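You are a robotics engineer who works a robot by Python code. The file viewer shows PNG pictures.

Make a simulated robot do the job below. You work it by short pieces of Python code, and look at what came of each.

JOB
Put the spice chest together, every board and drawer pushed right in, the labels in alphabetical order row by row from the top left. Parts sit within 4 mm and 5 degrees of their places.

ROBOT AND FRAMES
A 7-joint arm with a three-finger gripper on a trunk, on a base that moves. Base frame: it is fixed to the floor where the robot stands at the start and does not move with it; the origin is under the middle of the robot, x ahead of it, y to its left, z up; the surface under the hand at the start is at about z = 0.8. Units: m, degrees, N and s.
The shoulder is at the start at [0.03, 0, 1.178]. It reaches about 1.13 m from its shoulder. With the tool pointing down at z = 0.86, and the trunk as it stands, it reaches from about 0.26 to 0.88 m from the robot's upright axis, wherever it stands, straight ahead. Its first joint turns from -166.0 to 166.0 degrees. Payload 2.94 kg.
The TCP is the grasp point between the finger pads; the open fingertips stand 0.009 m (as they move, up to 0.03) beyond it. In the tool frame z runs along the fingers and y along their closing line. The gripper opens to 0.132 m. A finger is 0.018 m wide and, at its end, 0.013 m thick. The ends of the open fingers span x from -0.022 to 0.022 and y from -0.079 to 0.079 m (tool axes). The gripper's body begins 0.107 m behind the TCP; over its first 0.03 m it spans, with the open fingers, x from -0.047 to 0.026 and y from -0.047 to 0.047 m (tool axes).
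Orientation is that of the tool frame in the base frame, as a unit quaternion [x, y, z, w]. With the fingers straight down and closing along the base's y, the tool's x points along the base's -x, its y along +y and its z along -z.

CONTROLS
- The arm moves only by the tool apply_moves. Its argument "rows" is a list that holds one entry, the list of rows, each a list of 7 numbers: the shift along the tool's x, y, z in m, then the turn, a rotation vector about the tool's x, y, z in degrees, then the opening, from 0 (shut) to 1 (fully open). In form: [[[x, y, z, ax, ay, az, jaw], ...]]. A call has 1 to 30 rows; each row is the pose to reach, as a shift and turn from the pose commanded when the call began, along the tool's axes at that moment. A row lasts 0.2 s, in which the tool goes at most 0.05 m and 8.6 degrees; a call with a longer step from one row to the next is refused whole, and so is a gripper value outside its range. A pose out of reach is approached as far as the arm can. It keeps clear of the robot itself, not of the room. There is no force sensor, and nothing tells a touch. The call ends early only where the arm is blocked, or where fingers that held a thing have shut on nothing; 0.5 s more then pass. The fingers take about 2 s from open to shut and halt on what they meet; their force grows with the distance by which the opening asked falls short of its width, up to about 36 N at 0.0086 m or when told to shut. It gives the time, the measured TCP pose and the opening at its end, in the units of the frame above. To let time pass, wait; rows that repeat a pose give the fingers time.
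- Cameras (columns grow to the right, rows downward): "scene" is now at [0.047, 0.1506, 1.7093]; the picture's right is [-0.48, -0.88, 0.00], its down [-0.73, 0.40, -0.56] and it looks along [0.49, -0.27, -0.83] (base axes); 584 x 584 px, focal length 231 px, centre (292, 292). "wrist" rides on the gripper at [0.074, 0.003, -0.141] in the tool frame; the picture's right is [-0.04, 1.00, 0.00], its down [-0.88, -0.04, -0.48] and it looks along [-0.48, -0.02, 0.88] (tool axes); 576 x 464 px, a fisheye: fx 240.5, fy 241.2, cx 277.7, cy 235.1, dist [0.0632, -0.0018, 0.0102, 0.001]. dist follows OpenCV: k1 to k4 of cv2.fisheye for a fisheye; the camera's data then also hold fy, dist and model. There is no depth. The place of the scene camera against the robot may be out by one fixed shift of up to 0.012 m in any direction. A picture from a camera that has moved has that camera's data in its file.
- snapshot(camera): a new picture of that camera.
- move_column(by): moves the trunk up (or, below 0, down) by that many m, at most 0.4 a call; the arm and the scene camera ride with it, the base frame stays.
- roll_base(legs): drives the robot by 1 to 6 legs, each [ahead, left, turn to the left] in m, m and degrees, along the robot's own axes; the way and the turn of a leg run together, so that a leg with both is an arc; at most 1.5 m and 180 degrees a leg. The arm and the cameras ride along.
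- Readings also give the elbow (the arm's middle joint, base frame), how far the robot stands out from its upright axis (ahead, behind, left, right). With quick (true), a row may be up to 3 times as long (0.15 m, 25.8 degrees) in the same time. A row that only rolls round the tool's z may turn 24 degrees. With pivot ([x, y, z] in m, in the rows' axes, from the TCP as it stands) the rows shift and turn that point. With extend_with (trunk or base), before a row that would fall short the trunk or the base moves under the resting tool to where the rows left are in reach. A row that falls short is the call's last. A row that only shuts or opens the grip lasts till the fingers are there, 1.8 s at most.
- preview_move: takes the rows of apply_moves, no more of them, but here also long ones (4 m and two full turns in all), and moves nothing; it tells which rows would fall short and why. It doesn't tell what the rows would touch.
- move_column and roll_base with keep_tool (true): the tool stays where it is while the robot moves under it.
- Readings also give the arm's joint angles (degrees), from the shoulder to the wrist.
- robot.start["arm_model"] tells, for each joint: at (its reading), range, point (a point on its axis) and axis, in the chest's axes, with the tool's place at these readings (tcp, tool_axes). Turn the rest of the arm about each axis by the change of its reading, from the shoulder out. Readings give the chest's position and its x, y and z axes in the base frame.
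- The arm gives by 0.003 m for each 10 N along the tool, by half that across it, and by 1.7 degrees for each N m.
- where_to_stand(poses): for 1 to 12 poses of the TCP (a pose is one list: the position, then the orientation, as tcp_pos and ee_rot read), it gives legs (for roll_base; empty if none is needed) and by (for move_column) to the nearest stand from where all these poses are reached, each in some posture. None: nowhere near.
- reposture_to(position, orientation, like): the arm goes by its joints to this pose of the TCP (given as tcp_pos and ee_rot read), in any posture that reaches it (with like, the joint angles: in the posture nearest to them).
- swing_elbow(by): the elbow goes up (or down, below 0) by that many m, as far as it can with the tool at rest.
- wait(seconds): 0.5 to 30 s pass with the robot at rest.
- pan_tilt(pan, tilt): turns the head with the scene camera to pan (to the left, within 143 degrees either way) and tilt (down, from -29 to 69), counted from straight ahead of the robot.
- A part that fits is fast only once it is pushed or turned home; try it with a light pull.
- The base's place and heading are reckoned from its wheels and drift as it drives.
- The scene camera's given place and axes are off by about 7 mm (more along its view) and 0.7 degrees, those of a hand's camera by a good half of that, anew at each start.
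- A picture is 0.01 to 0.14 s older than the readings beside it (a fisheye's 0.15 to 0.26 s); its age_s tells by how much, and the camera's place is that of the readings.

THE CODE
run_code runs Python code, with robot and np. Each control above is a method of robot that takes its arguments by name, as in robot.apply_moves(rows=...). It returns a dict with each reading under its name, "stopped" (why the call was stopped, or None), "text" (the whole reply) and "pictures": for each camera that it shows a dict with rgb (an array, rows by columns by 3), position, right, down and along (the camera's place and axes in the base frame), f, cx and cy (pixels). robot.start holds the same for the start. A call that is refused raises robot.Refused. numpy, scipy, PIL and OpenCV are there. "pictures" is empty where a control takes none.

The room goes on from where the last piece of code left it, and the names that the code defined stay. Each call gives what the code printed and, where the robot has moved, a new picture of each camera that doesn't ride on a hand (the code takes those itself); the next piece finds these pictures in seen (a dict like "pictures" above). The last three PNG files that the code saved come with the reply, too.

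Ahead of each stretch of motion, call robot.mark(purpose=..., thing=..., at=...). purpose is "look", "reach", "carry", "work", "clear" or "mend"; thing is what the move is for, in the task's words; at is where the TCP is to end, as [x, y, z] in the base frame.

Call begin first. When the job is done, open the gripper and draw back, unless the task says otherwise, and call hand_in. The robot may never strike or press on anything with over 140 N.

Request:
begin()

```text
The code runs in /workdir/runs/start0.
time: 0.0
tcp_pos: [0.4438, -0.1394, 1.1647]
ee_rot: [0.0, 1.0, 0.0, 0.0]
width: 0.1321
joint angles: [18.8, -8.5, 21.1, 107.9, 0.0, 59.4, -18.8]
elbow: [0.0832, -0.0176, 1.6099]
trunk travel left (down, up): [-0.242, 0.298]
robot x, y, heading: [-0.0034, -0.0013, 0.0]
stands out: [0.503, 0.27, 0.273, 0.27]
chest position: [0.004, 0.0004, 1.1775]
chest axes: [[1.0, 0.0, -0.0028], [0.0, 1.0, -0.0001], [0.0028, 0.0001, 1.0]]
head pan, tilt: [-28.8, 56.0]
at 0 s; pictures: scene
```

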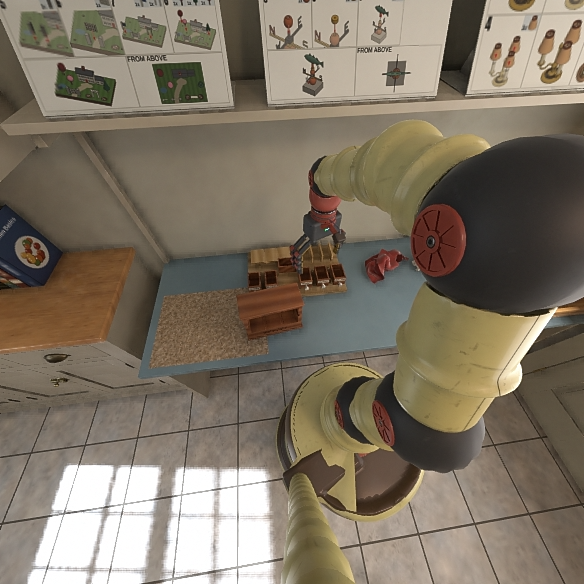

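```python
from PIL import Image
import cv2, json
print(robot.start.keys())
print(robot.start['text'])
print(robot.start['arm_model'])
s=robot.snapshot(camera='scene'); w=robot.snapshot(camera='wrist')
S=s['pictures']['scene']; W=w['pictures']['wrist']
print({k:v for k,v in S.items() if k!='rgb'}); print({k:v for k,v in W.items() if k!='rgb'})
Image.fromarray(S['rgb'][200:380,200:420]).resize((1100,900),Image.BICUBIC).save('a.png')
Image.fromarray(W['rgb']).resize((1152,928),Image.BICUBIC).save('b.png')
```

```text
dict_keys(['stopped', 'text', 'time', 'tcp_pos', 'ee_rot', 'width', 'joint angles', 'elbow', 'trunk travel left (down, up)', 'robot x, y, heading', 'stands out', 'chest position', 'chest axes', 'head pan, tilt', 'pictures', 'arm_model'])
time: 0.0
tcp_pos: [0.4438, -0.1394, 1.1647]
ee_rot: [0.0, 1.0, 0.0, 0.0]
width: 0.1321
joint angles: [18.8, -8.5, 21.1, 107.9, 0.0, 59.4, -18.8]
elbow: [0.0832, -0.0176, 1.6099]
trunk travel left (down, up): [-0.242, 0.298]
robot x, y, heading: [-0.0034, -0.0013, 0.0]
stands out: [0.503, 0.27, 0.273, 0.27]
chest position: [0.004, 0.0004, 1.1775]
chest axes: [[1.0, 0.0, -0.0028], [0.0, 1.0, -0.0001], [0.0028, 0.0001, 1.0]]
head pan, tilt: [-28.8, 56.0]
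{'at': [18.76, -8.54, 21.13, 107.87, 0.03, 59.44, -18.79], 'range': [[-164.0, 164.0], [-84.0, 118.0], [-26.0, 95.0], [2.0, 147.0], [-164.0, 164.0], [-115.0, 115.0], [-172.0, 172.0]], 'point': [[0.0272, -0.0001, -0.1769], [0.0267, -0.0002, 0.0011], [-0.0054, 0.0105, 0.2222], [0.0786, -0.0183, 0.4316], [0.2064, -0.0617, 0.4008], [0.4359, -0.1395, 0.2591], [0.4362, -0.1395, 0.1891]], 'axis': [[0.0028, 0.0001, -1.0], [0.3217, 0.9468, 0.001], [0.3217, 0.9468, 0.001], [0.3217, 0.9468, 0.001], [0.8176, -0.2772, -0.5047], [0.322, 0.9468, 0.0015], [0.0046, 0.0, -1.0]], 'slides': [False, False, False, False, False, False, False], 'tcp': [0.4372, -0.1395, -0.0089], 'tool_axes': [[-1.0, -0.0001, -0.0046], [-0.0001, 1.0, 0.0], [0.0046, 0.0, -1.0]]}
{'position': array([0.047 , 0.1506, 1.7093]), 'right': array([-0.4819, -0.8762,  0.0015]), 'down': array([-0.7279,  0.3993, -0.5574]), 'along': array([ 0.4878, -0.2697, -0.8303]), 'f': 231.0, 'cx': 292.0, 'cy': 292.0, 'age_s': 0.036}
{'position': array([ 0.3693, -0.1355,  1.3043]), 'right': array([ 4.290e-02,  9.991e-01, -6.000e-04]), 'down': array([ 0.8796, -0.0374,  0.4742]), 'along': array([ 0.4737, -0.0208, -0.8804]), 'f': 240.5, 'cx': 277.7, 'cy': 235.1, 'fy': 241.2, 'dist': array([ 0.0632, -0.0018,  0.0102,  0.001 ]), 'model': 'fisheye', 'age_s': 0.189}
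at 0 s; pictures: a.png, b.png
```

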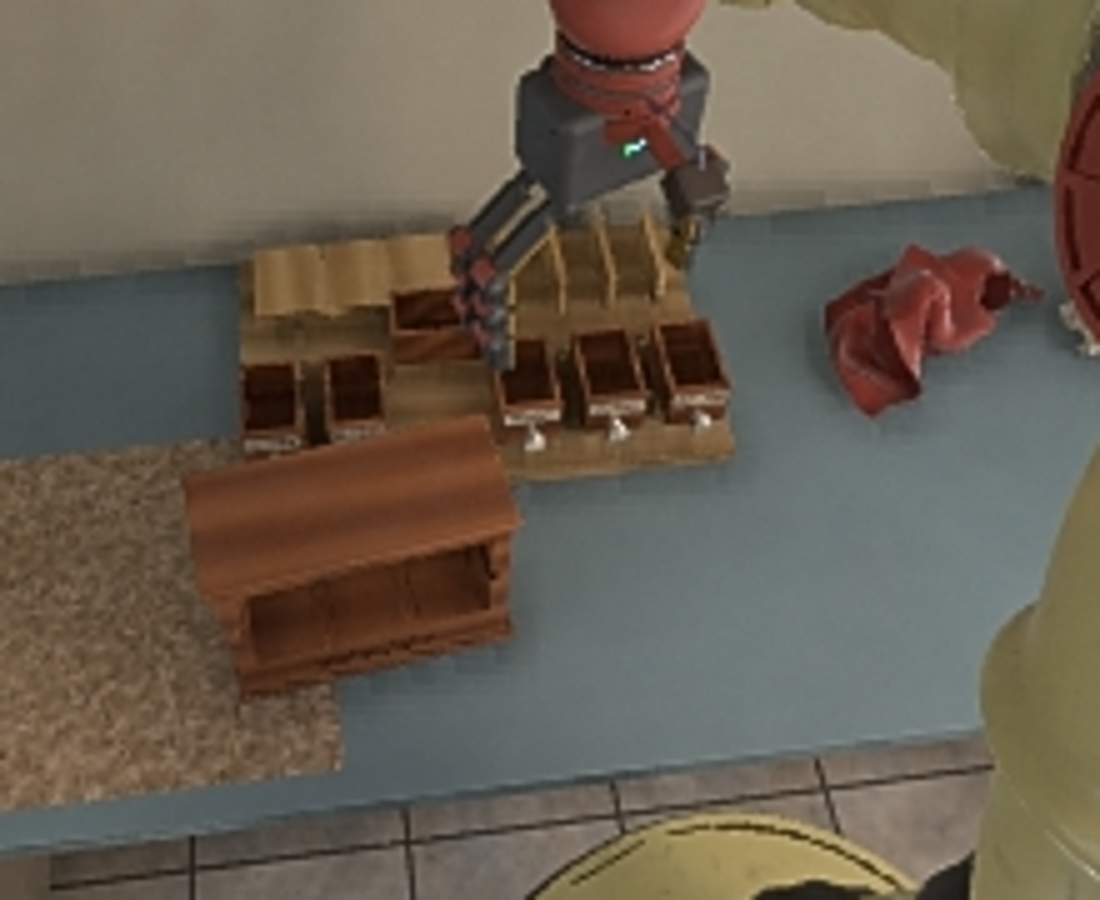

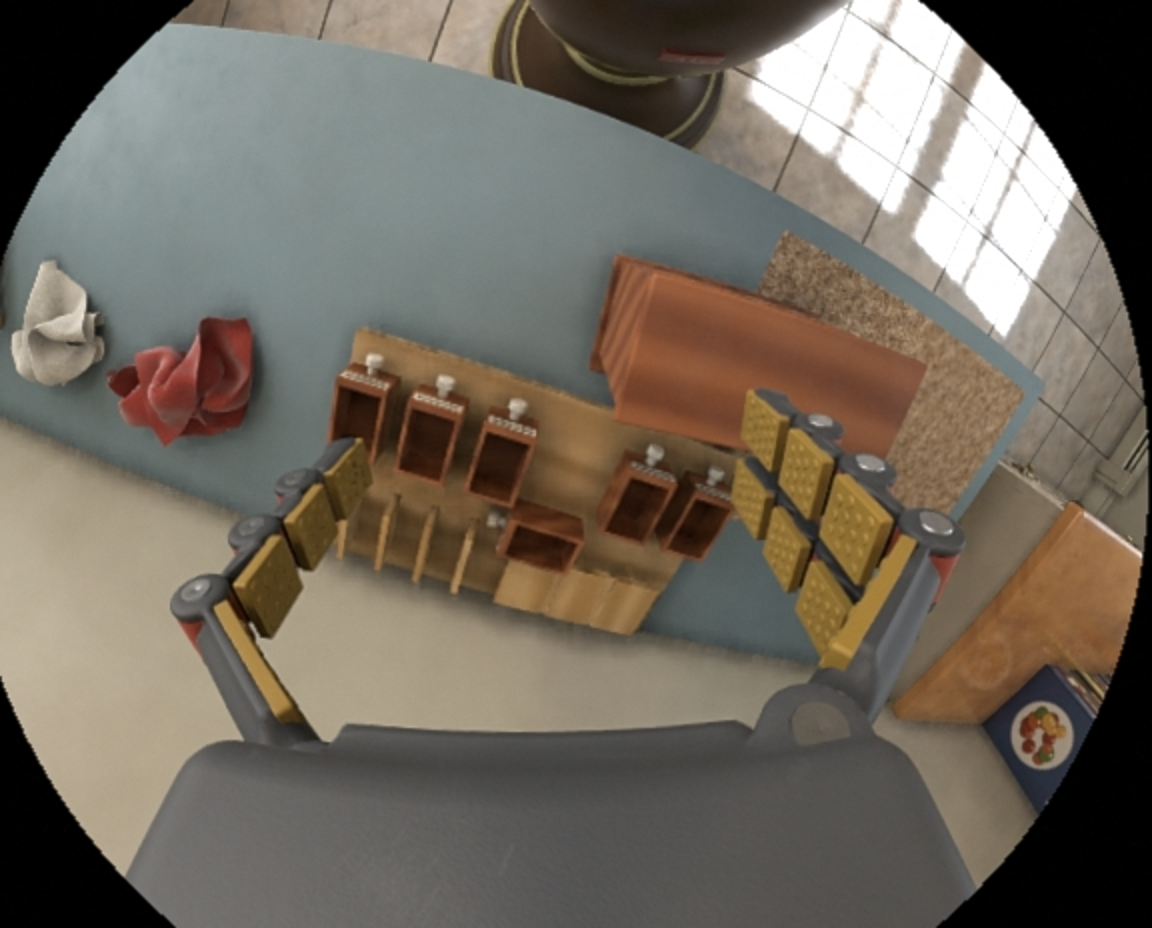

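```python
from scipy.spatial.transform import Rotation as Rot
from PIL import ImageDraw
import pickle
np.set_printoptions(precision=4,suppress=True,linewidth=150)
def camR(c): return np.array([c['right'],c['down'],c['along']]).T
def proj(c,P):
    P=np.asarray(P,float); q=(P-c['position'])@camR(c)
    if c.get('model')=='fisheye':
        r=np.hypot(q[...,0],q[...,1]); th=np.arctan2(r,q[...,2]); k=c['dist']
        td=th*(1+k[0]*th**2+k[1]*th**4+k[2]*th**6+k[3]*th**8); s=td/np.maximum(r,1e-12)
        return np.stack([c['cx']+c['f']*q[...,0]*s,c['cy']+c['fy']*q[...,1]*s],-1)
    return np.stack([c['cx']+c['f']*q[...,0]/q[...,2],c['cy']+c['f']*q[...,1]/q[...,2]],-1)
def ray(c,uv):
    uv=np.asarray(uv,float)
    x=(uv[...,0]-c['cx'])/c['f']; y=(uv[...,1]-c['cy'])/c.get('fy',c['f'])
    if c.get('model')=='fisheye':
        td=np.hypot(x,y); th=td.copy(); k=c['dist']
        for _ in range(20):
            f=th*(1+k[0]*th**2+k[1]*th**4+k[2]*th**6+k[3]*th**8)-td
            th=th-f/(1+3*k[0]*th**2+5*k[1]*th**4+7*k[2]*th**6+9*k[3]*th**8)
        s=np.sin(th)/np.maximum(td,1e-12); d=np.stack([x*s,y*s,np.cos(th)],-1)
    else:
        d=np.stack([x,y,np.ones_like(x)],-1); d/=np.linalg.norm(d,axis=-1,keepdims=True)
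    return d@camR(c).T
def onz(c,uv,z):
    d=ray(c,uv); return c['position']+d*((z-c['position'][2])/d[...,2])[...,None]
def tri(obs):
    A=np.zeros((3,3));b=np.zeros(3)
    for c,uv in obs:
        d=ray(c,uv);M=np.eye(3)-np.outer(d,d);A+=M;b+=M@c['position']
    p=np.linalg.solve(A,b); return p,[np.round(proj(c,p)-uv,1) for c,uv in obs]
def crop(c,x0,y0,x1,y1,k,name,grid=10,pts=None,gamma=1.0,lines=None):
    a=c['rgb'][y0:y1,x0:x1]
    if gamma!=1: a=(255*(a/255.)**gamma).astype(np.uint8)
    im=Image.fromarray(a).resize(((x1-x0)*k,(y1-y0)*k),Image.BICUBIC); d=ImageDraw.Draw(im)
    f=lambda u,v:((u-x0+.5)*k,(v-y0+.5)*k)
    if grid:
        for x in range((x0//grid+1)*grid,x1,grid):
            X=f(x,0)[0]; d.line([X,0,X,8],fill=(0,255,255)); d.text((X-8,9),str(x),fill=(0,255,255))
        for y in range((y0//grid+1)*grid,y1,grid):
            Y=f(0,y)[1]; d.line([0,Y,8,Y],fill=(0,255,255)); d.text((10,Y-5),str(y),fill=(0,255,255))
    if pts is not None:
        for p in pts:
            X,Y=f(*proj(c,p)); d.ellipse([X-2,Y-2,X+2,Y+2],fill=(0,255,0))
    if lines is not None:
        for p,q in lines:
            uv=proj(c,np.linspace(p,q,12)); d.line([f(*u) for u in uv],fill=(0,255,0))
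    im.save(name)
S0,W0=S,W
crop(W0,150,110,480,330,4,'a.png',20)
crop(S0,230,235,355,345,9,'b.png',10,gamma=.7)
Image.fromarray(S['rgb']).resize((1168,1168),Image.BICUBIC).save('c.png')
```

```text
at 0 s; pictures: a.png, b.png, c.png
```

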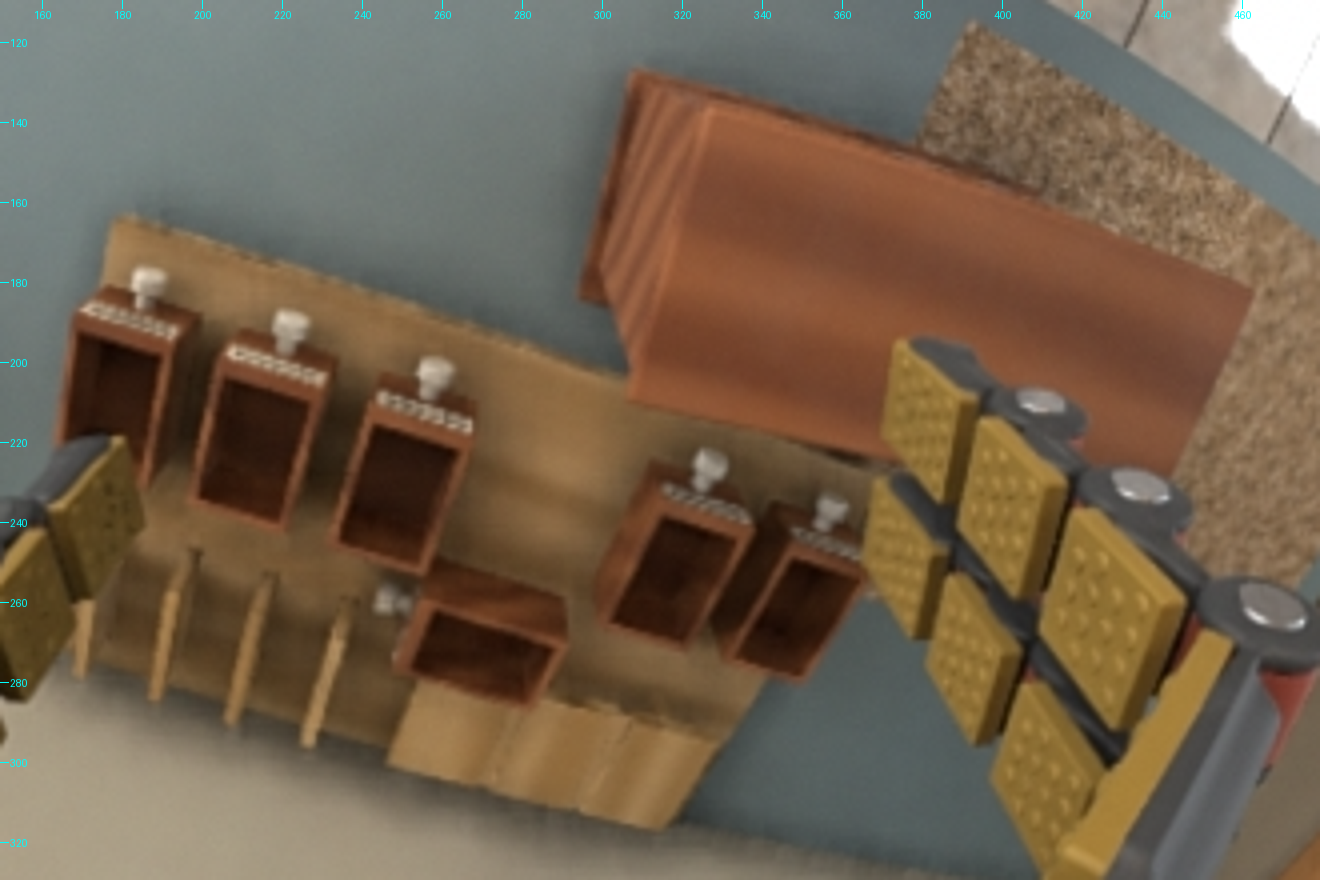

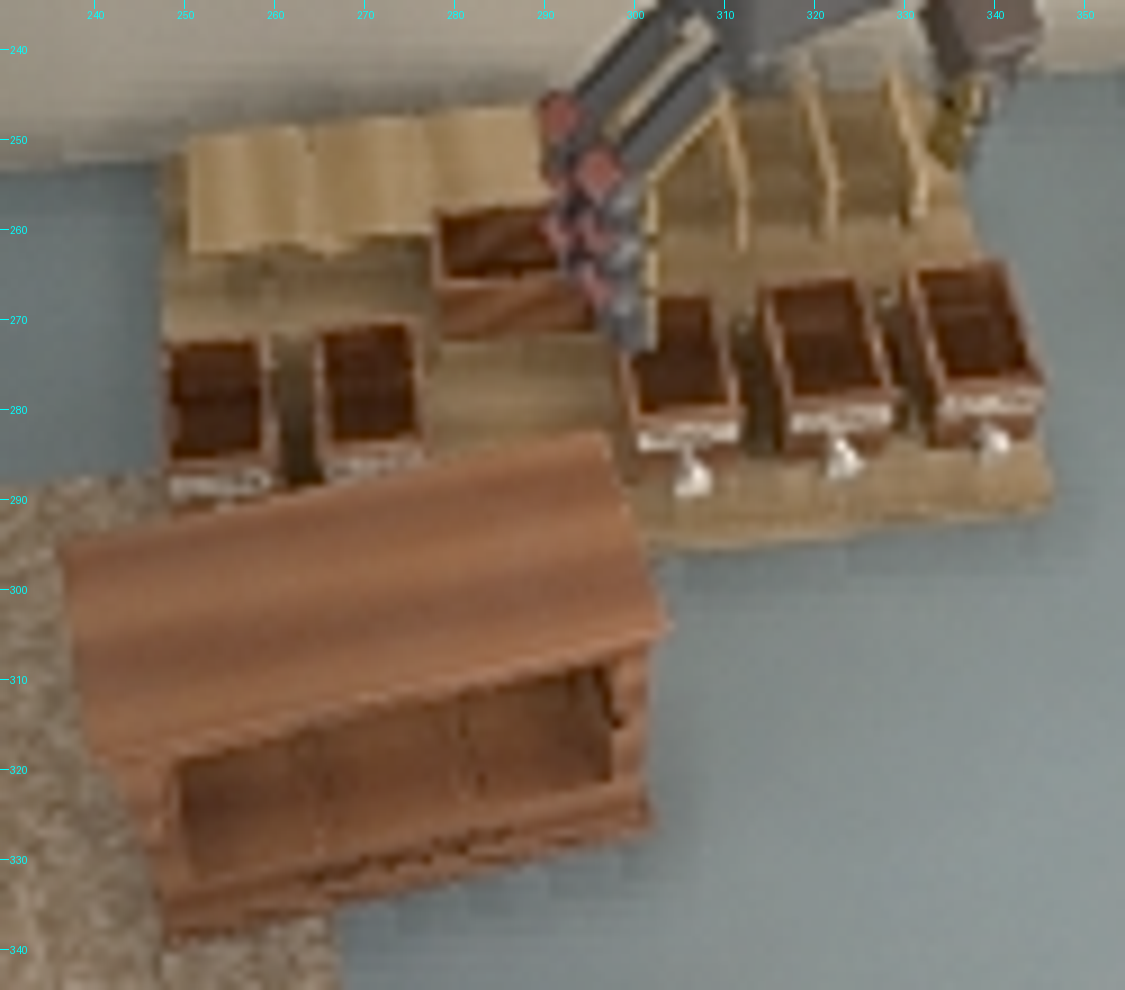

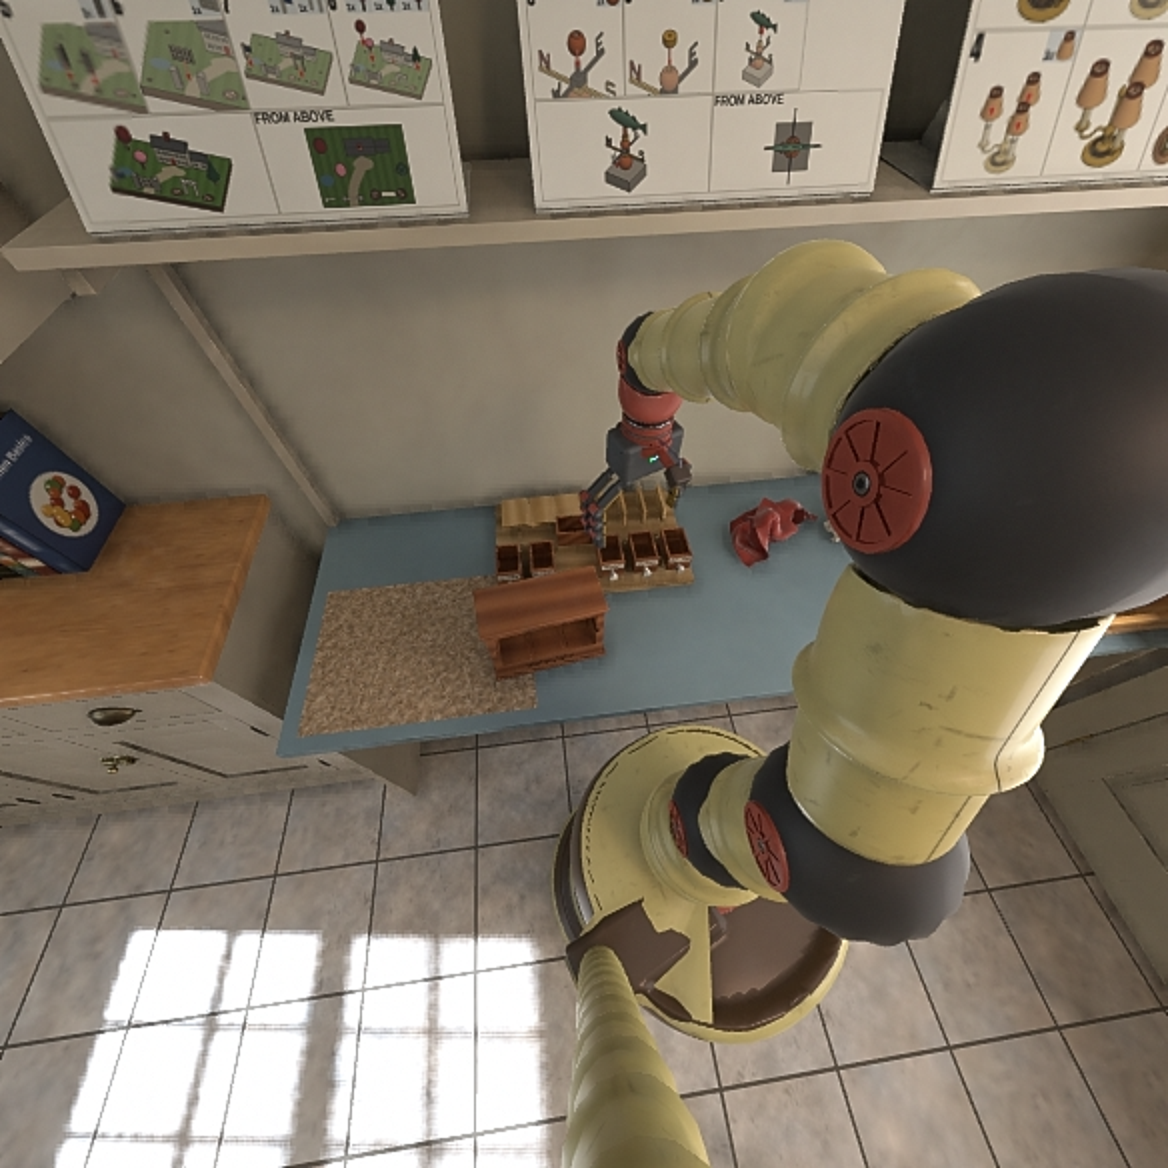

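```python
pairs={'topFR':((303.7,304.3),(326.5,136)),'topFL':((239.7,320),(462.5,182)),'topBR':((296.5,282.3),(306.5,209)),
'baseFR':((302.3,326.5),(307.5,127)),'trayFR':((346.5,290.5),(178,163.5)),
'knob1':((340,283.5),(186.5,179)),'knob2':((323,285.7),(222,190)),'knob3':((306.4,288),(258,202)),
'shelfBL':((250.3,249.5),(315,316.5)),'shelfFL':((250.7,262.5),(329,295.5)),
'div1 topback':((328.3,241.5),(169.5,279)),'div2 topback':((319,242.5),(188.5,284.5)),'div3 topback':((309.7,243.5),(207,291)),
'd2 BL':((313.7,266.3),(220.5,241.5)),'d2 BR':((324.7,265.3),(197,235)),
'd4 BL':((264.3,271),(322,271.5)),'d4 BR':((275.3,270),(300,264.5)),
'matFR':((267.5,353),(392,114.5)),'tableFL':((138.5,377),(521,190))}
for k,(a,b) in pairs.items(): print(k,*tri([(S0,a),(W0,b)]))
for uv in [(138.5,377),(395,346),(170,259),(400,237),(570,324)]: print(onz(S0,uv,0.8))
```

```text
topFR [ 0.3923 -0.0827  1.0174] [array([-1.1, -0.5]), array([-2.3, -2.8])]
topFL [0.4485 0.1336 1.0067] [array([-0.6, -0.7]), array([-0.7, -2.1])]
topBR [ 0.4811 -0.1058  1.0258] [array([-0.6, -0.5]), array([-1., -2.])]
baseFR [ 0.3916 -0.0843  0.8376] [array([-1. , -0.3]), array([-1.6, -1.7])]
trayFR [ 0.4445 -0.3439  0.8453] [array([-1.3,  0.3]), array([-2.9, -0.7])]
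knob1 [ 0.4639 -0.3092  0.8998] [array([-1.6,  0.2]), array([-3.6, -1.3])]
knob2 [ 0.4903 -0.2431  0.8981] [array([-0.8, -0.1]), array([-1.6, -1.2])]
knob3 [ 0.5212 -0.1804  0.8861] [array([-0.5, -0.3]), array([-0.9, -1.1])]
shelfBL [ 0.8529 -0.0595  0.8738] [array([0.2, 1.1]), array([-0.3,  2.1])]
shelfFL [ 0.7748 -0.0286  0.8758] [array([0.2, 0.7]), array([-0.1,  1.3])]
div1 topback [ 0.4502 -0.2     1.2058] [array([0.2, 0.7]), array([-0.1,  4. ])]
div2 topback [ 0.6018 -0.2841  1.0312] [array([0.3, 1. ]), array([-0.1,  2.8])]
div3 topback [ 0.6686 -0.2839  0.9691] [array([0.2, 0.9]), array([-0.3,  2. ])]
d2 BL [ 0.5746 -0.2476  0.9368] [array([-0.2, -0.1]), array([-0.4, -0.5])]
d2 BR [ 0.5575 -0.2905  0.9376] [array([-0.8, -0.2]), array([-1.5, -1.3])]
d4 BL [ 0.6757 -0.0562  0.9054] [array([0.1, 0.3]), array([0. , 0.7])]
d4 BR [ 0.6574 -0.1023  0.9039] [array([0.2, 0.5]), array([0.1, 1.2])]
matFR [0.363  0.0882 0.827 ] [array([-0.8, -0.5]), array([-1. , -1.5])]
tableFL [0.5156 0.5484 0.814 ] [array([-0.3, -0.4]), array([-0.2, -0.6])]
[0.5209 0.5537 0.8   ]
[ 0.1443 -0.3865  0.8   ]
[1.0711 0.3152 0.8   ]
[ 0.6156 -0.8599  0.8   ]
[-0.1467 -1.1233  0.8   ]
at 0 s; pictures: none, as the robot has not moved
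```

```python
def plane_view(c,O,ex,ey,xr,yr,res,name=None,grid=0.02,gamma=1.0):
    # picture right = ex, picture down = ey
    xs=np.arange(xr[0],xr[1],res); ys=np.arange(yr[0],yr[1],res)
    P=np.asarray(O)+xs[None,:,None]*np.asarray(ex)+ys[:,None,None]*np.asarray(ey)
    uv=proj(c,P).astype(np.float32)
    a=cv2.remap(c['rgb'],uv[...,0],uv[...,1],cv2.INTER_CUBIC)
    if gamma!=1: a=(255*(a/255.)**gamma).astype(np.uint8)
    im=Image.fromarray(a); d=ImageDraw.Draw(im)
    if grid:
        for x in np.arange(np.ceil(xr[0]/grid),xr[1]/grid)*grid:
            X=(x-xr[0])/res; d.line([X,0,X,8],fill=(0,255,255)); d.text((X-8,9),'%d'%round(x*1000),fill=(0,255,255))
            for y in np.arange(np.ceil(yr[0]/grid),yr[1]/grid)*grid:
                Y=(y-yr[0])/res; d.point([(X,Y),(X+1,Y),(X-1,Y),(X,Y+1),(X,Y-1)],fill=(0,255,255))
        for y in np.arange(np.ceil(yr[0]/grid),yr[1]/grid)*grid:
            Y=(y-yr[0])/res; d.line([0,Y,8,Y],fill=(0,255,255)); d.text((10,Y-5),'%d'%round(y*1000),fill=(0,255,255))
    if name: im.save(name)
    return im
def hd(a): a=np.radians(a); return np.array([np.cos(a),np.sin(a),0]),np.array([-np.sin(a),np.cos(a),0])
Z=np.array([0,0,1.])
U,V=hd(-21.8)
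plane_view(W0,[0,0,0.8],-V,-U,(-0.4,0.3),(-0.95,-0.25),0.0007,'a.png',0.05,.8)
plane_view(S0,[0,0,0.8],-V,-U,(-0.4,0.3),(-0.95,-0.25),0.0007,'b.png',0.05,.8)
```

```text
at 0 s; pictures: a.png, b.png
```

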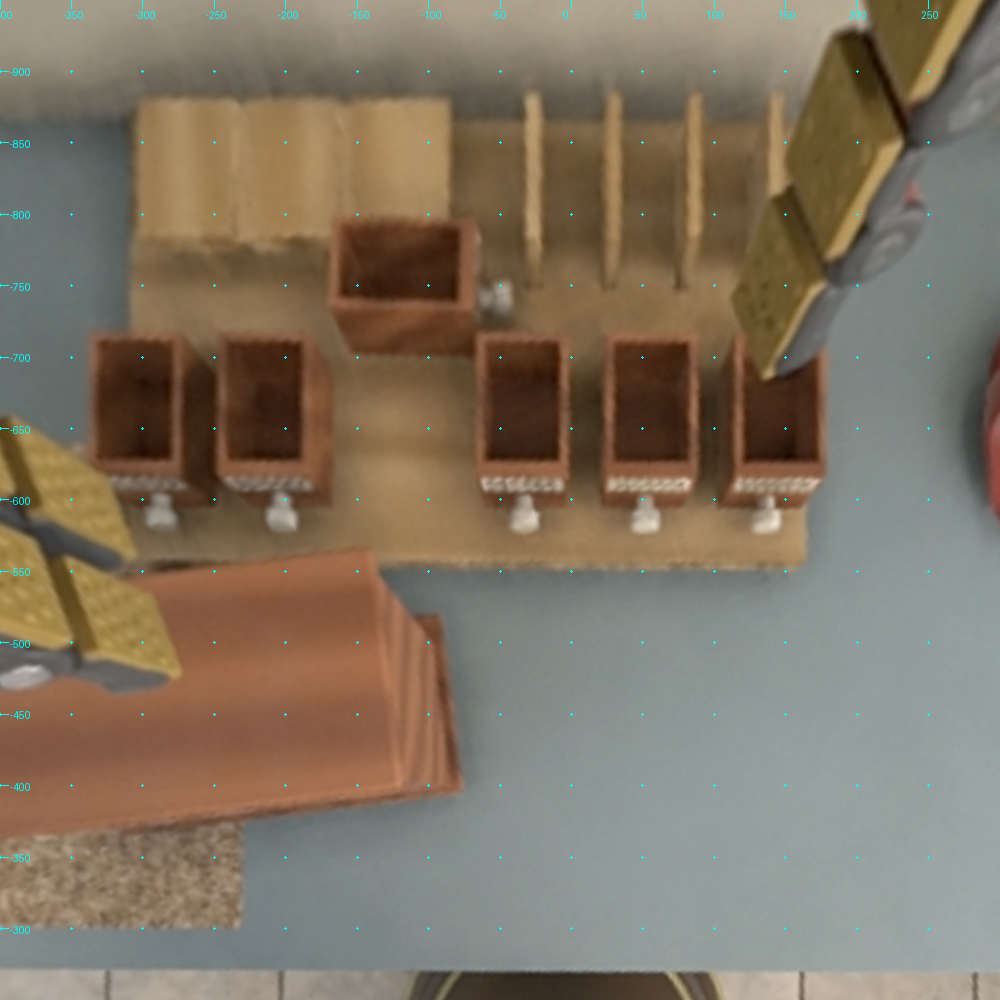

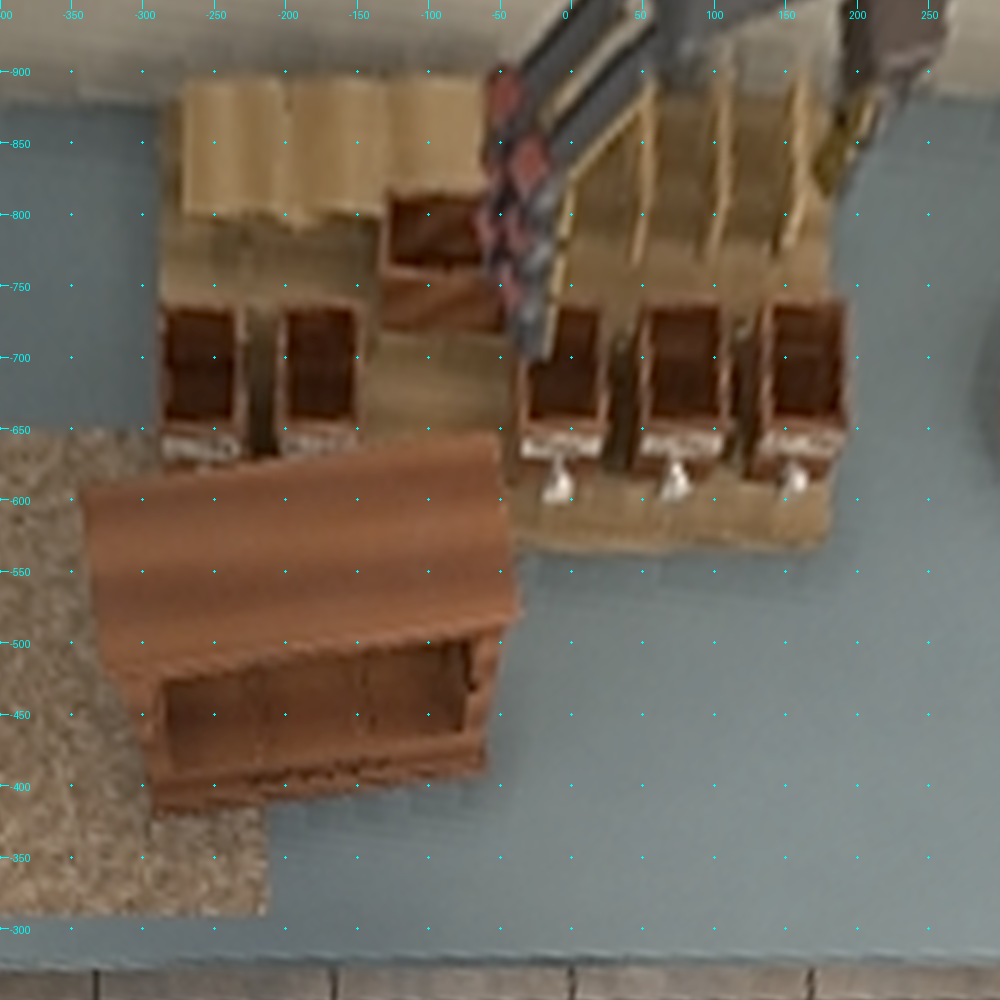

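```python
from scipy.optimize import least_squares
from scipy.spatial.transform import Slerp
AM=robot.start['arm_model']
def fk(q):
    R=np.eye(3);t=np.zeros(3);pts=[]
    for i in range(7):
        p=np.array(AM['point'][i]);a=np.array(AM['axis'][i]);a=a/np.linalg.norm(a)
        pts.append(R@p+t)
        Ri=Rot.from_rotvec(a*np.radians(q[i]-AM['at'][i])).as_matrix()
        t=t+R@(p-Ri@p);R=R@Ri
    return R@np.array(AM['tcp'])+t,R@np.array(AM['tool_axes']).T,np.array(pts)
def ori(head,tilt,roll=0):
    # tool down, camera on near side; tilt leans fingertips forward along heading
    return (Rot.from_euler('z',head,degrees=True)*Rot.from_euler('x',roll,degrees=True)*Rot.from_euler('y',180-tilt,degrees=True)).as_matrix()
def T(u,v,z): return u*U+v*V+z*Z
def toT(p): p=np.asarray(p); return np.stack([p@U,p@V,p[...,2]],-1)
rng=np.array(AM['range'])
def ik(p,R,cp,ch,q0=None):
    Rc=Rot.from_euler('z',ch,degrees=True).as_matrix(); pl=Rc.T@(p-cp); Rl=Rc.T@R
    q0=np.array(AM['at']) if q0 is None else q0
    def f(q):
        a,B,_=fk(q); return np.r_[(a-pl)*1000,np.degrees(Rot.from_matrix(B.T@Rl).as_rotvec())*3,(q-q0)*0.01]
    r=least_squares(f,np.clip(q0,rng[:,0]+.1,rng[:,1]-.1),bounds=(rng[:,0],rng[:,1])); return r.x,np.linalg.norm(r.fun[:6])
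tests={'shelf0':(T(.77,.19,.83),ori(-21.8,0)),'shelf20':(T(.77,.19,.83),ori(-21.8,20)),'div':(T(.76,-.13,.84),ori(-21.8,30)),
'dL':(T(.61,.28,.85),ori(-21.8,0)),'drot':(T(.73,.06,.84),ori(68.2,30)),
'preR30':(T(.27,.12,.86),ori(-15.5,30)),'preR45':(T(.27,.12,.86),ori(-15.5,45)),'preRhi':(T(.27,.12,1.04),ori(-15.5,30)),'preL':(T(.26,.25,.93),ori(-15.5,30)),'side':(T(.27,-.02,.93),ori(-15.5,30))}
for bu,bv in [(-.12,0),(-.18,0.05),(-.22,0.08)]:
    print(bu,bv)
    for k,(p,R) in tests.items():
        q,e=ik(p,R,T(bu,bv,1.1775),0); print('  ',k,q.round(0),round(e,1))
print(robot.where_to_stand(poses=[list(p)+list(Rot.from_matrix(R).as_quat()) for k,(p,R) in tests.items() if k!='shelf0'])['text'])
```

```text
-0.12 0
   shelf0 [ 10.  95. -11.  16.  -0.  76.  12.] 11.6
   shelf20 [ 9. 66. 11. 48. -8. 36. 19.] 0.0
   div [ 33.  54.  21.  59.  18.  18. -27.] 0.0
   dL [ 1. 55. 15. 59. -0. 51. 21.] 0.0
   drot [  28.   76.    5.   37.   32.   69. -109.] 0.0
   preR30 [ -1. -11.  65. 120.  20. -24.  -5.] 0.0
   preR45 [ -5. -18.  80. 117.  21. -44.  -1.] 0.0
   preRhi [ -1. -50.  64. 120. -26.  19.  39.] 0.0
   preL [-24.   8.  28. 133.  57. -22. -19.] 0.0
   side [ 33.  -9.  43. 136. -24. -21.   8.] 0.0
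-0.18 0.05
   shelf0 [ 14.  96. -11.  16.  -0.  68.   8.] 39.2
   shelf20 [13. 81.  0. 32. -4. 47. 11.] 0.0
   div [ 35.  69.  10.  45.  14.  28. -25.] 0.0
   dL [ 6. 64.  9. 50. -0. 57. 16.] 0.0
   drot [  30.   97.  -11.   16.   30.   78. -104.] 19.2
   preR30 [ 13.  -7.  63. 114.   4. -20.  -1.] 0.0
   preR45 [ 12. -13.  77. 112.   3. -41.  -0.] 0.0
   preRhi [ 13. -29.  49. 122.  -9.   8.  11.] 0.0
   preL [-10.   6.  32. 128.  44. -18. -20.] 0.0
   side [ 40. -51.  95.  96.  44.  17. -64.] 0.0
-0.22 0.08
   shelf0 [ 16.  96. -11.  16.  -0.  62.   6.] 59.4
   shelf20 [ 15.  97. -11.  16.  -3.  55.   8.] 10.8
   div [ 37.  85.  -2.  28.  11.  40. -22.] 0.0
   dL [ 8. 72.  4. 41. -0. 64. 13.] 0.0
   drot [  32.   97.  -11.   16.   30.   72. -105.] 43.2
   preR30 [ 19.   0.  57. 111.  -6. -19.   2.] 0.0
   preR45 [ 20.  -6.  71. 109.  -5. -40.   1.] 0.0
   preRhi [ 19. -20.  44. 119.  14.   7. -17.] 0.0
   preL [ -3.   6.  34. 124.  36. -15. -20.] 0.0
   side [ 42. -42.  94.  87.  45.  19. -67.] 0.0
legs: [[0.0, -0.3, 0.0]]
by: 0.1
at 0 s; pictures: scene
```

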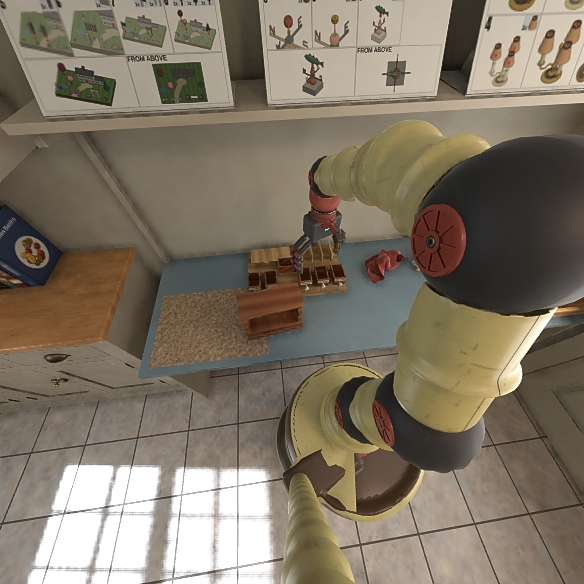

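```python
tests={'shelf25':(T(.77,.19,.83),ori(-21.8,25)),'div':(T(.76,-.13,.86),ori(-21.8,35)),
'dL':(T(.61,.28,.87),ori(-21.8,0)),'drot':(T(.73,.07,.86),ori(68.2,20)),
'preR30':(T(.29,.13,.86),ori(-15.5,30)),'preR40':(T(.29,.15,.88),ori(-15.5,40)),'preRhi':(T(.29,.12,1.04),ori(-15.5,30)),'preL':(T(.27,.25,.93),ori(-15.5,30)),'side':(T(.29,0,.93),ori(-15.5,30))}
for bu,bv,bz in [(-.12,-.1,.98),(-.08,-.18,.98),(-.14,-.03,.98)]:
    print(bu,bv)
    for k,(p,R) in tests.items():
        q,e=ik(p,R,T(bu,bv,bz),0); print('  ',k,q.round(0),round(e,1))
```

```text
-0.12 -0.1
   shelf25 [  1.  55.   8.  48. -12.  47.  27.] 0.0
   div [25. 35. 19. 69.  5. 23. -7.] 0.0
   dL [-6. 53.  4. 48.  0. 75. 28.] 0.0
   drot [ 17.  62.   1.  38.  20.  78. -89.] 0.0
   preR30 [-17. -41.  66. 106. -36.  27.  62.] 0.0
   preR40 [-24. -56.  82. 100. -50.  32.  78.] 0.0
   preRhi [-16. -29.  27. 116. -23.  42.  45.] 0.0
   preL [-33. -23.  47. 102. -37.  38.  74.] 0.0
   side [  5. -35.  35. 128. -14.  22.  22.] 0.0
-0.08 -0.18
   shelf25 [ -5.  54.   8.  49. -15.  48.  35.] 0.0
   div [18. 28. 23. 75. -6. 19.  9.] 0.0
   dL [-12.  54.   3.  46.   0.  76.  34.] 0.0
   drot [ 11.  53.   6.  48.  21.  70. -86.] 0.0
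   preR30 [-32. -35.  66. 101. -41.  34.  79.] 0.0
   preR40 [-38. -45.  77.  96. -54.  40.  93.] 0.0
   preRhi [-31. -26.  29. 112. -29.  48.  62.] 0.0
   preL [-43. -14.  44.  97. -38.  44.  84.] 0.0
   side [-14. -42.  45. 123. -29.  31.  52.] 0.0
-0.14 -0.03
   shelf25 [ 7. 55.  8. 49. -9. 46. 20.] 0.0
   div [ 30.  39.  16.  64.  11.  26. -17.] 0.0
   dL [-1. 50.  6. 52. -0. 73. 22.] 0.0
   drot [ 22.  69.  -3.  30.  20.  84. -92.] 0.0
   preR30 [ -5. -41.  63. 111. -29.  21.  45.] 0.0
   preR40 [-11. -62.  82. 105. -43.  25.  61.] 0.0
   preRhi [ -3. -30.  24. 120. -15.  38.  28.] 0.0
   preL [-24. -29.  48. 108. -34.  34.  64.] 0.0
   side [ 21. -30.  30. 130.   7.  20. -11.] 0.0
at 0 s; pictures: none, as the robot has not moved
```

```python
LOG=[]
def snap(cam='wrist',n=1):
    r=robot.snapshot(camera=cam); c=r['pictures'][cam]
    if n>1:
        a=c['rgb'].astype(float)
        for _ in range(n-1): a+=robot.snapshot(camera=cam)['pictures'][cam]['rgb']
        c['rgb']=(a/n).round().astype(np.uint8)
    c['tcp']=np.array(r['tcp_pos']) if 'tcp_pos' in r else None
    c['R']=Rot.from_quat(r['ee_rot']).as_matrix() if 'ee_rot' in r else None
    return c
W0=snap(n=4); print(W0['tcp'],W0['R'])
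robot.mark(purpose='reach',thing='shelf board',at=list(T(.77,.19,.83)))
r=robot.roll_base(legs=[[-0.156,-0.073,15]]); print(r['text'])
W1=snap(n=4); S1=snap('scene',4); r1=r
crop(W1,0,0,576,464,2,'a.png',50)
```

```text
None None
time: 1.6
tcp_pos: [0.3287, -0.1081, 1.1633]
ee_rot: [-0.134, 0.991, -0.001, -0.003]
width: 0.1321
joint angles: [18.6, -8.2, 21.1, 107.6, 0.0, 59.5, -18.6]
elbow: [-0.0518, -0.0877, 1.6102]
trunk travel left (down, up): [-0.242, 0.298]
robot x, y, heading: [-0.1385, -0.089, 15.2]
stands out: [0.508, 0.285, 0.274, 0.27]
chest position: [-0.1357, -0.089, 1.1767]
chest axes: [[0.9642, 0.265, -0.0044], [-0.265, 0.9642, -0.0007], [0.004, 0.0019, 1.0]]
head pan, tilt: [-28.8, 56.0]
at 2 s; pictures: scene, a.png
```

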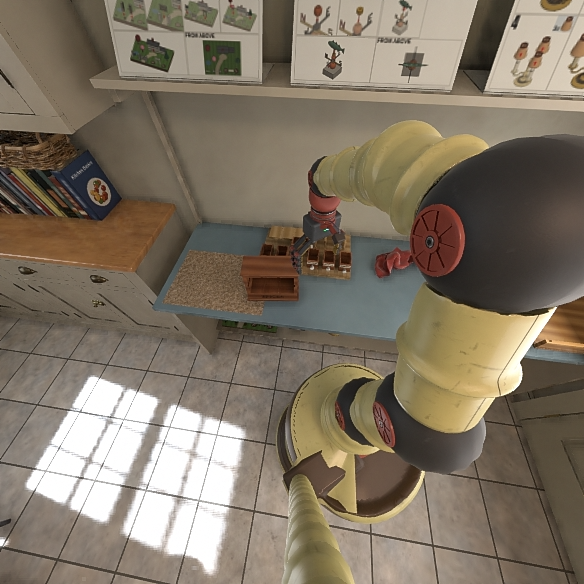

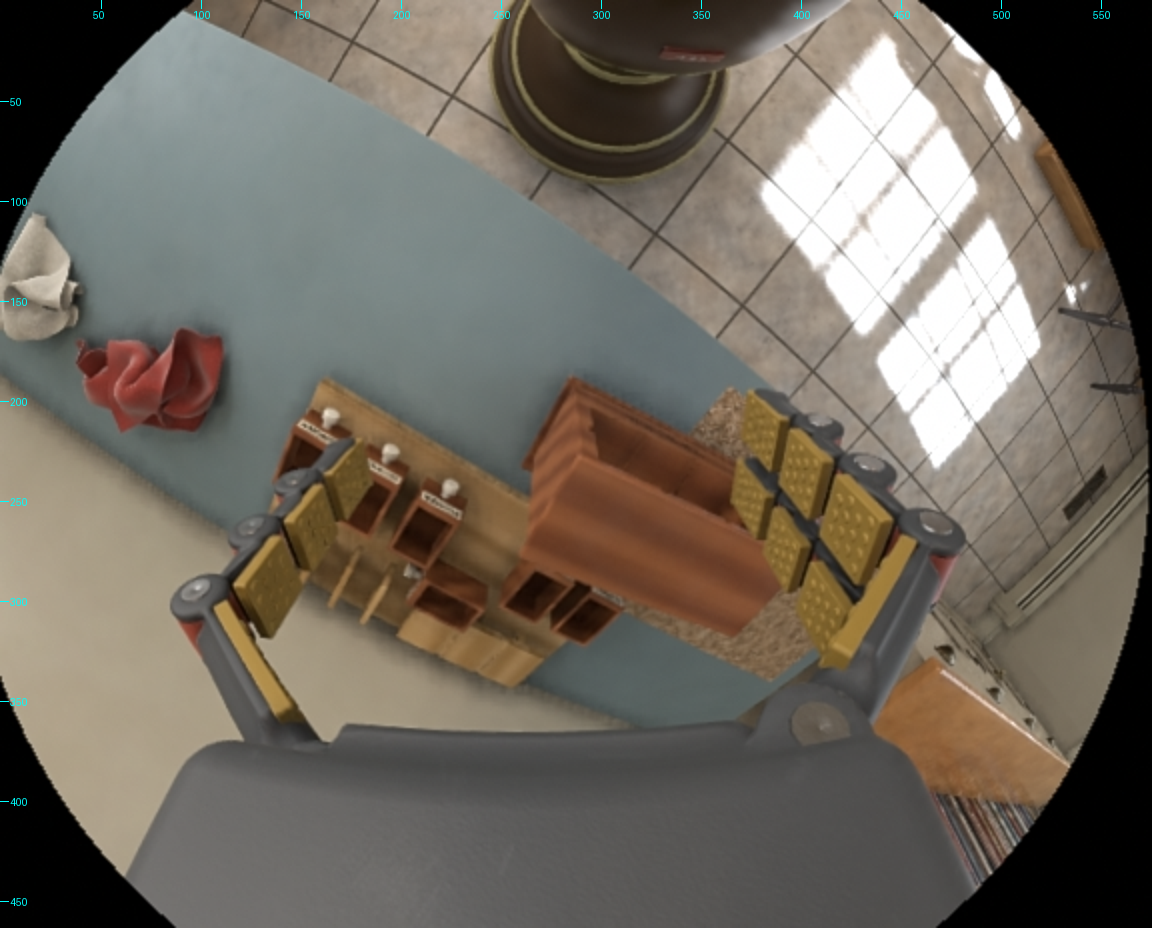

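```python
for k,a,b in [('topFR',(326.5,136),(290.5,228)),('topBR',(306.5,209),(260.5,279.5)),('baseFR',(307.5,127),(286,187.5)),('baseBR',(294.5,184),(261,232.5)),('trayFR',(178,163.5),(161,188)),('knob3',(258,202),(224.5,243.5)),('shelfBL',(315,316.5),(255.5,343)),('shelfBR',(246.5,300.5),(198,317.5))]:
    p,e=tri([(W0,a),(W1,b)]); print(k,toT(p),e)
print(toT(np.array(r['tcp_pos'])))
crop(W1,120,170,400,360,5,'a.png',20)
```

```text
topFR [0.3968 0.0766 1.0053] [array([1.1, 0.1]), array([-0.9, -0.3])]
topBR [0.4925 0.0882 1.0111] [array([1.4, 0.1]), array([-1.1, -0.4])]
baseFR [0.3964 0.0753 0.8176] [array([0.8, 0. ]), array([-0.7, -0.2])]
baseBR [0.5151 0.0914 0.8166] [array([ 0.1, -0. ]), array([-0.1,  0. ])]
trayFR [ 0.545  -0.153   0.8265] [array([ 0.7, -0.3]), array([-0.6,  0.2])]
knob3 [0.5613 0.03   0.8618] [array([ 0.4, -0.1]), array([-0.3,  0. ])]
shelfBL [0.8416 0.2799 0.8374] [array([-0. ,  0.1]), array([ 0.1, -0. ])]
shelfBR [0.8311 0.0805 0.8494] [array([ 0.5, -0.2]), array([-0.4,  0.1])]
[0.3453 0.0217 1.1633]
at 2 s; pictures: a.png
```

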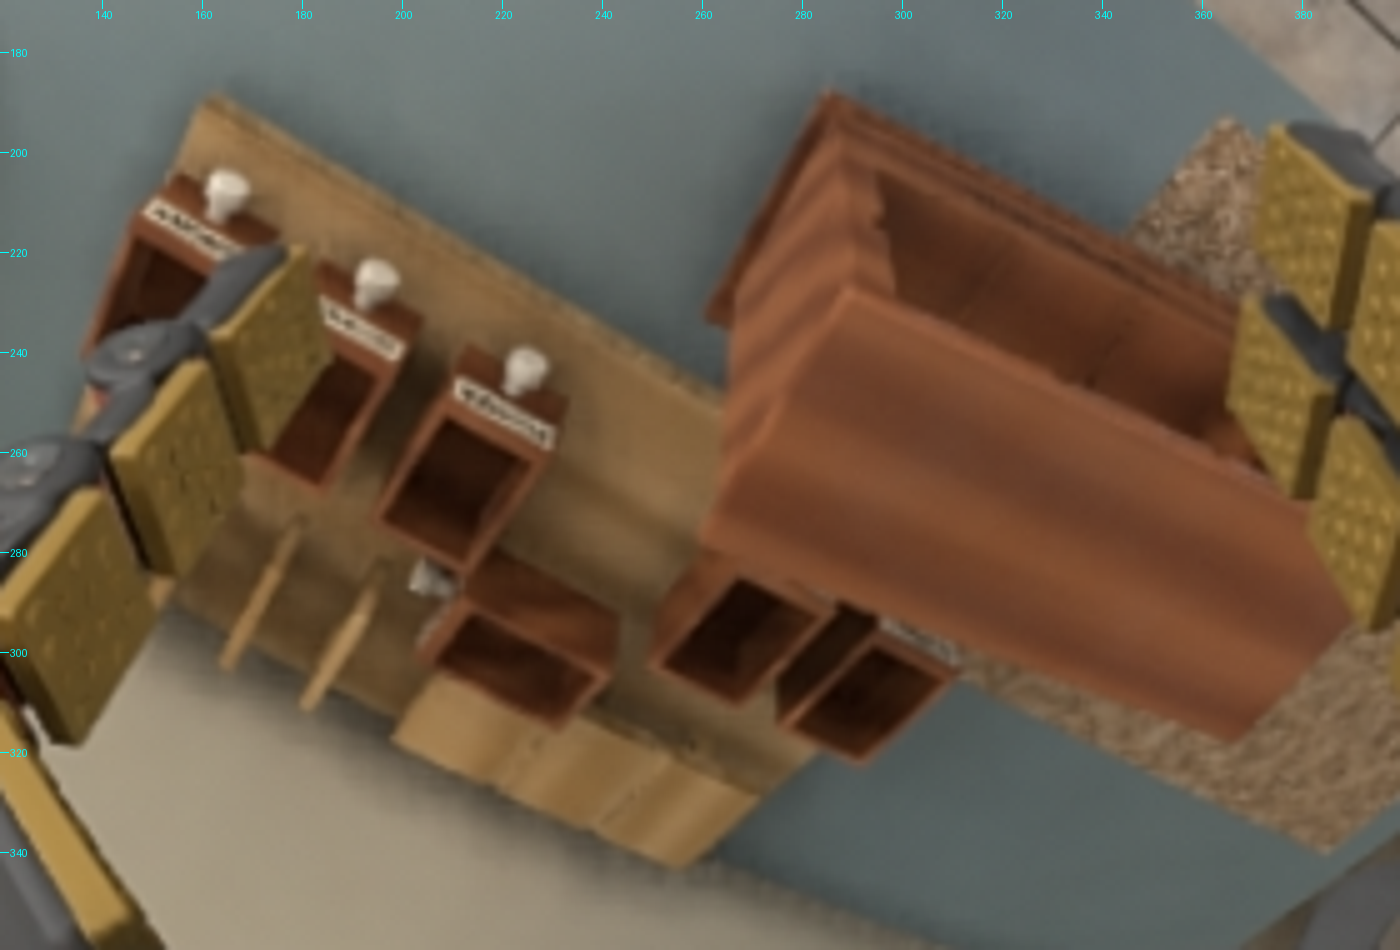

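```python
r=robot.move_column(by=-0.18); print(r['text']); r2=r
W2=snap(n=4); S2=snap('scene',4)
crop(W2,0,0,576,464,2,'a.png',50)
def look_view(c,target,fov,name=None,size=900,gamma=1.0,up=Z):
    a=np.asarray(target)-c['position'];a/=np.linalg.norm(a);rt=np.cross(a,up);rt/=np.linalg.norm(rt);dn=np.cross(a,rt)
    h=np.tan(np.radians(fov/2))
    return plane_view(c,c['position']+a,rt,dn,(-h,h),(-h*.75,h*.75),2*h/size,name,0,gamma)
look_view(W2,T(.6,.03,.87),75,'b.png',1300,.8)
```

```text
time: 4.4
tcp_pos: [0.3246, -0.1085, 0.9842]
ee_rot: [-0.133, 0.991, 0.0, 0.0]
width: 0.1321
joint angles: [18.7, -8.6, 21.6, 107.5, 0.0, 59.5, -18.7]
elbow: [-0.0515, -0.086, 1.4278]
trunk travel left (down, up): [-0.062, 0.478]
robot x, y, heading: [-0.1381, -0.0887, 15.1]
stands out: [0.504, 0.285, 0.273, 0.27]
chest position: [-0.137, -0.0912, 0.9965]
chest axes: [[0.9644, 0.2645, -0.0028], [-0.2645, 0.9644, -0.0001], [0.0027, 0.0009, 1.0]]
head pan, tilt: [-28.8, 56.0]
at 4 s; pictures: scene, a.png, b.png
```

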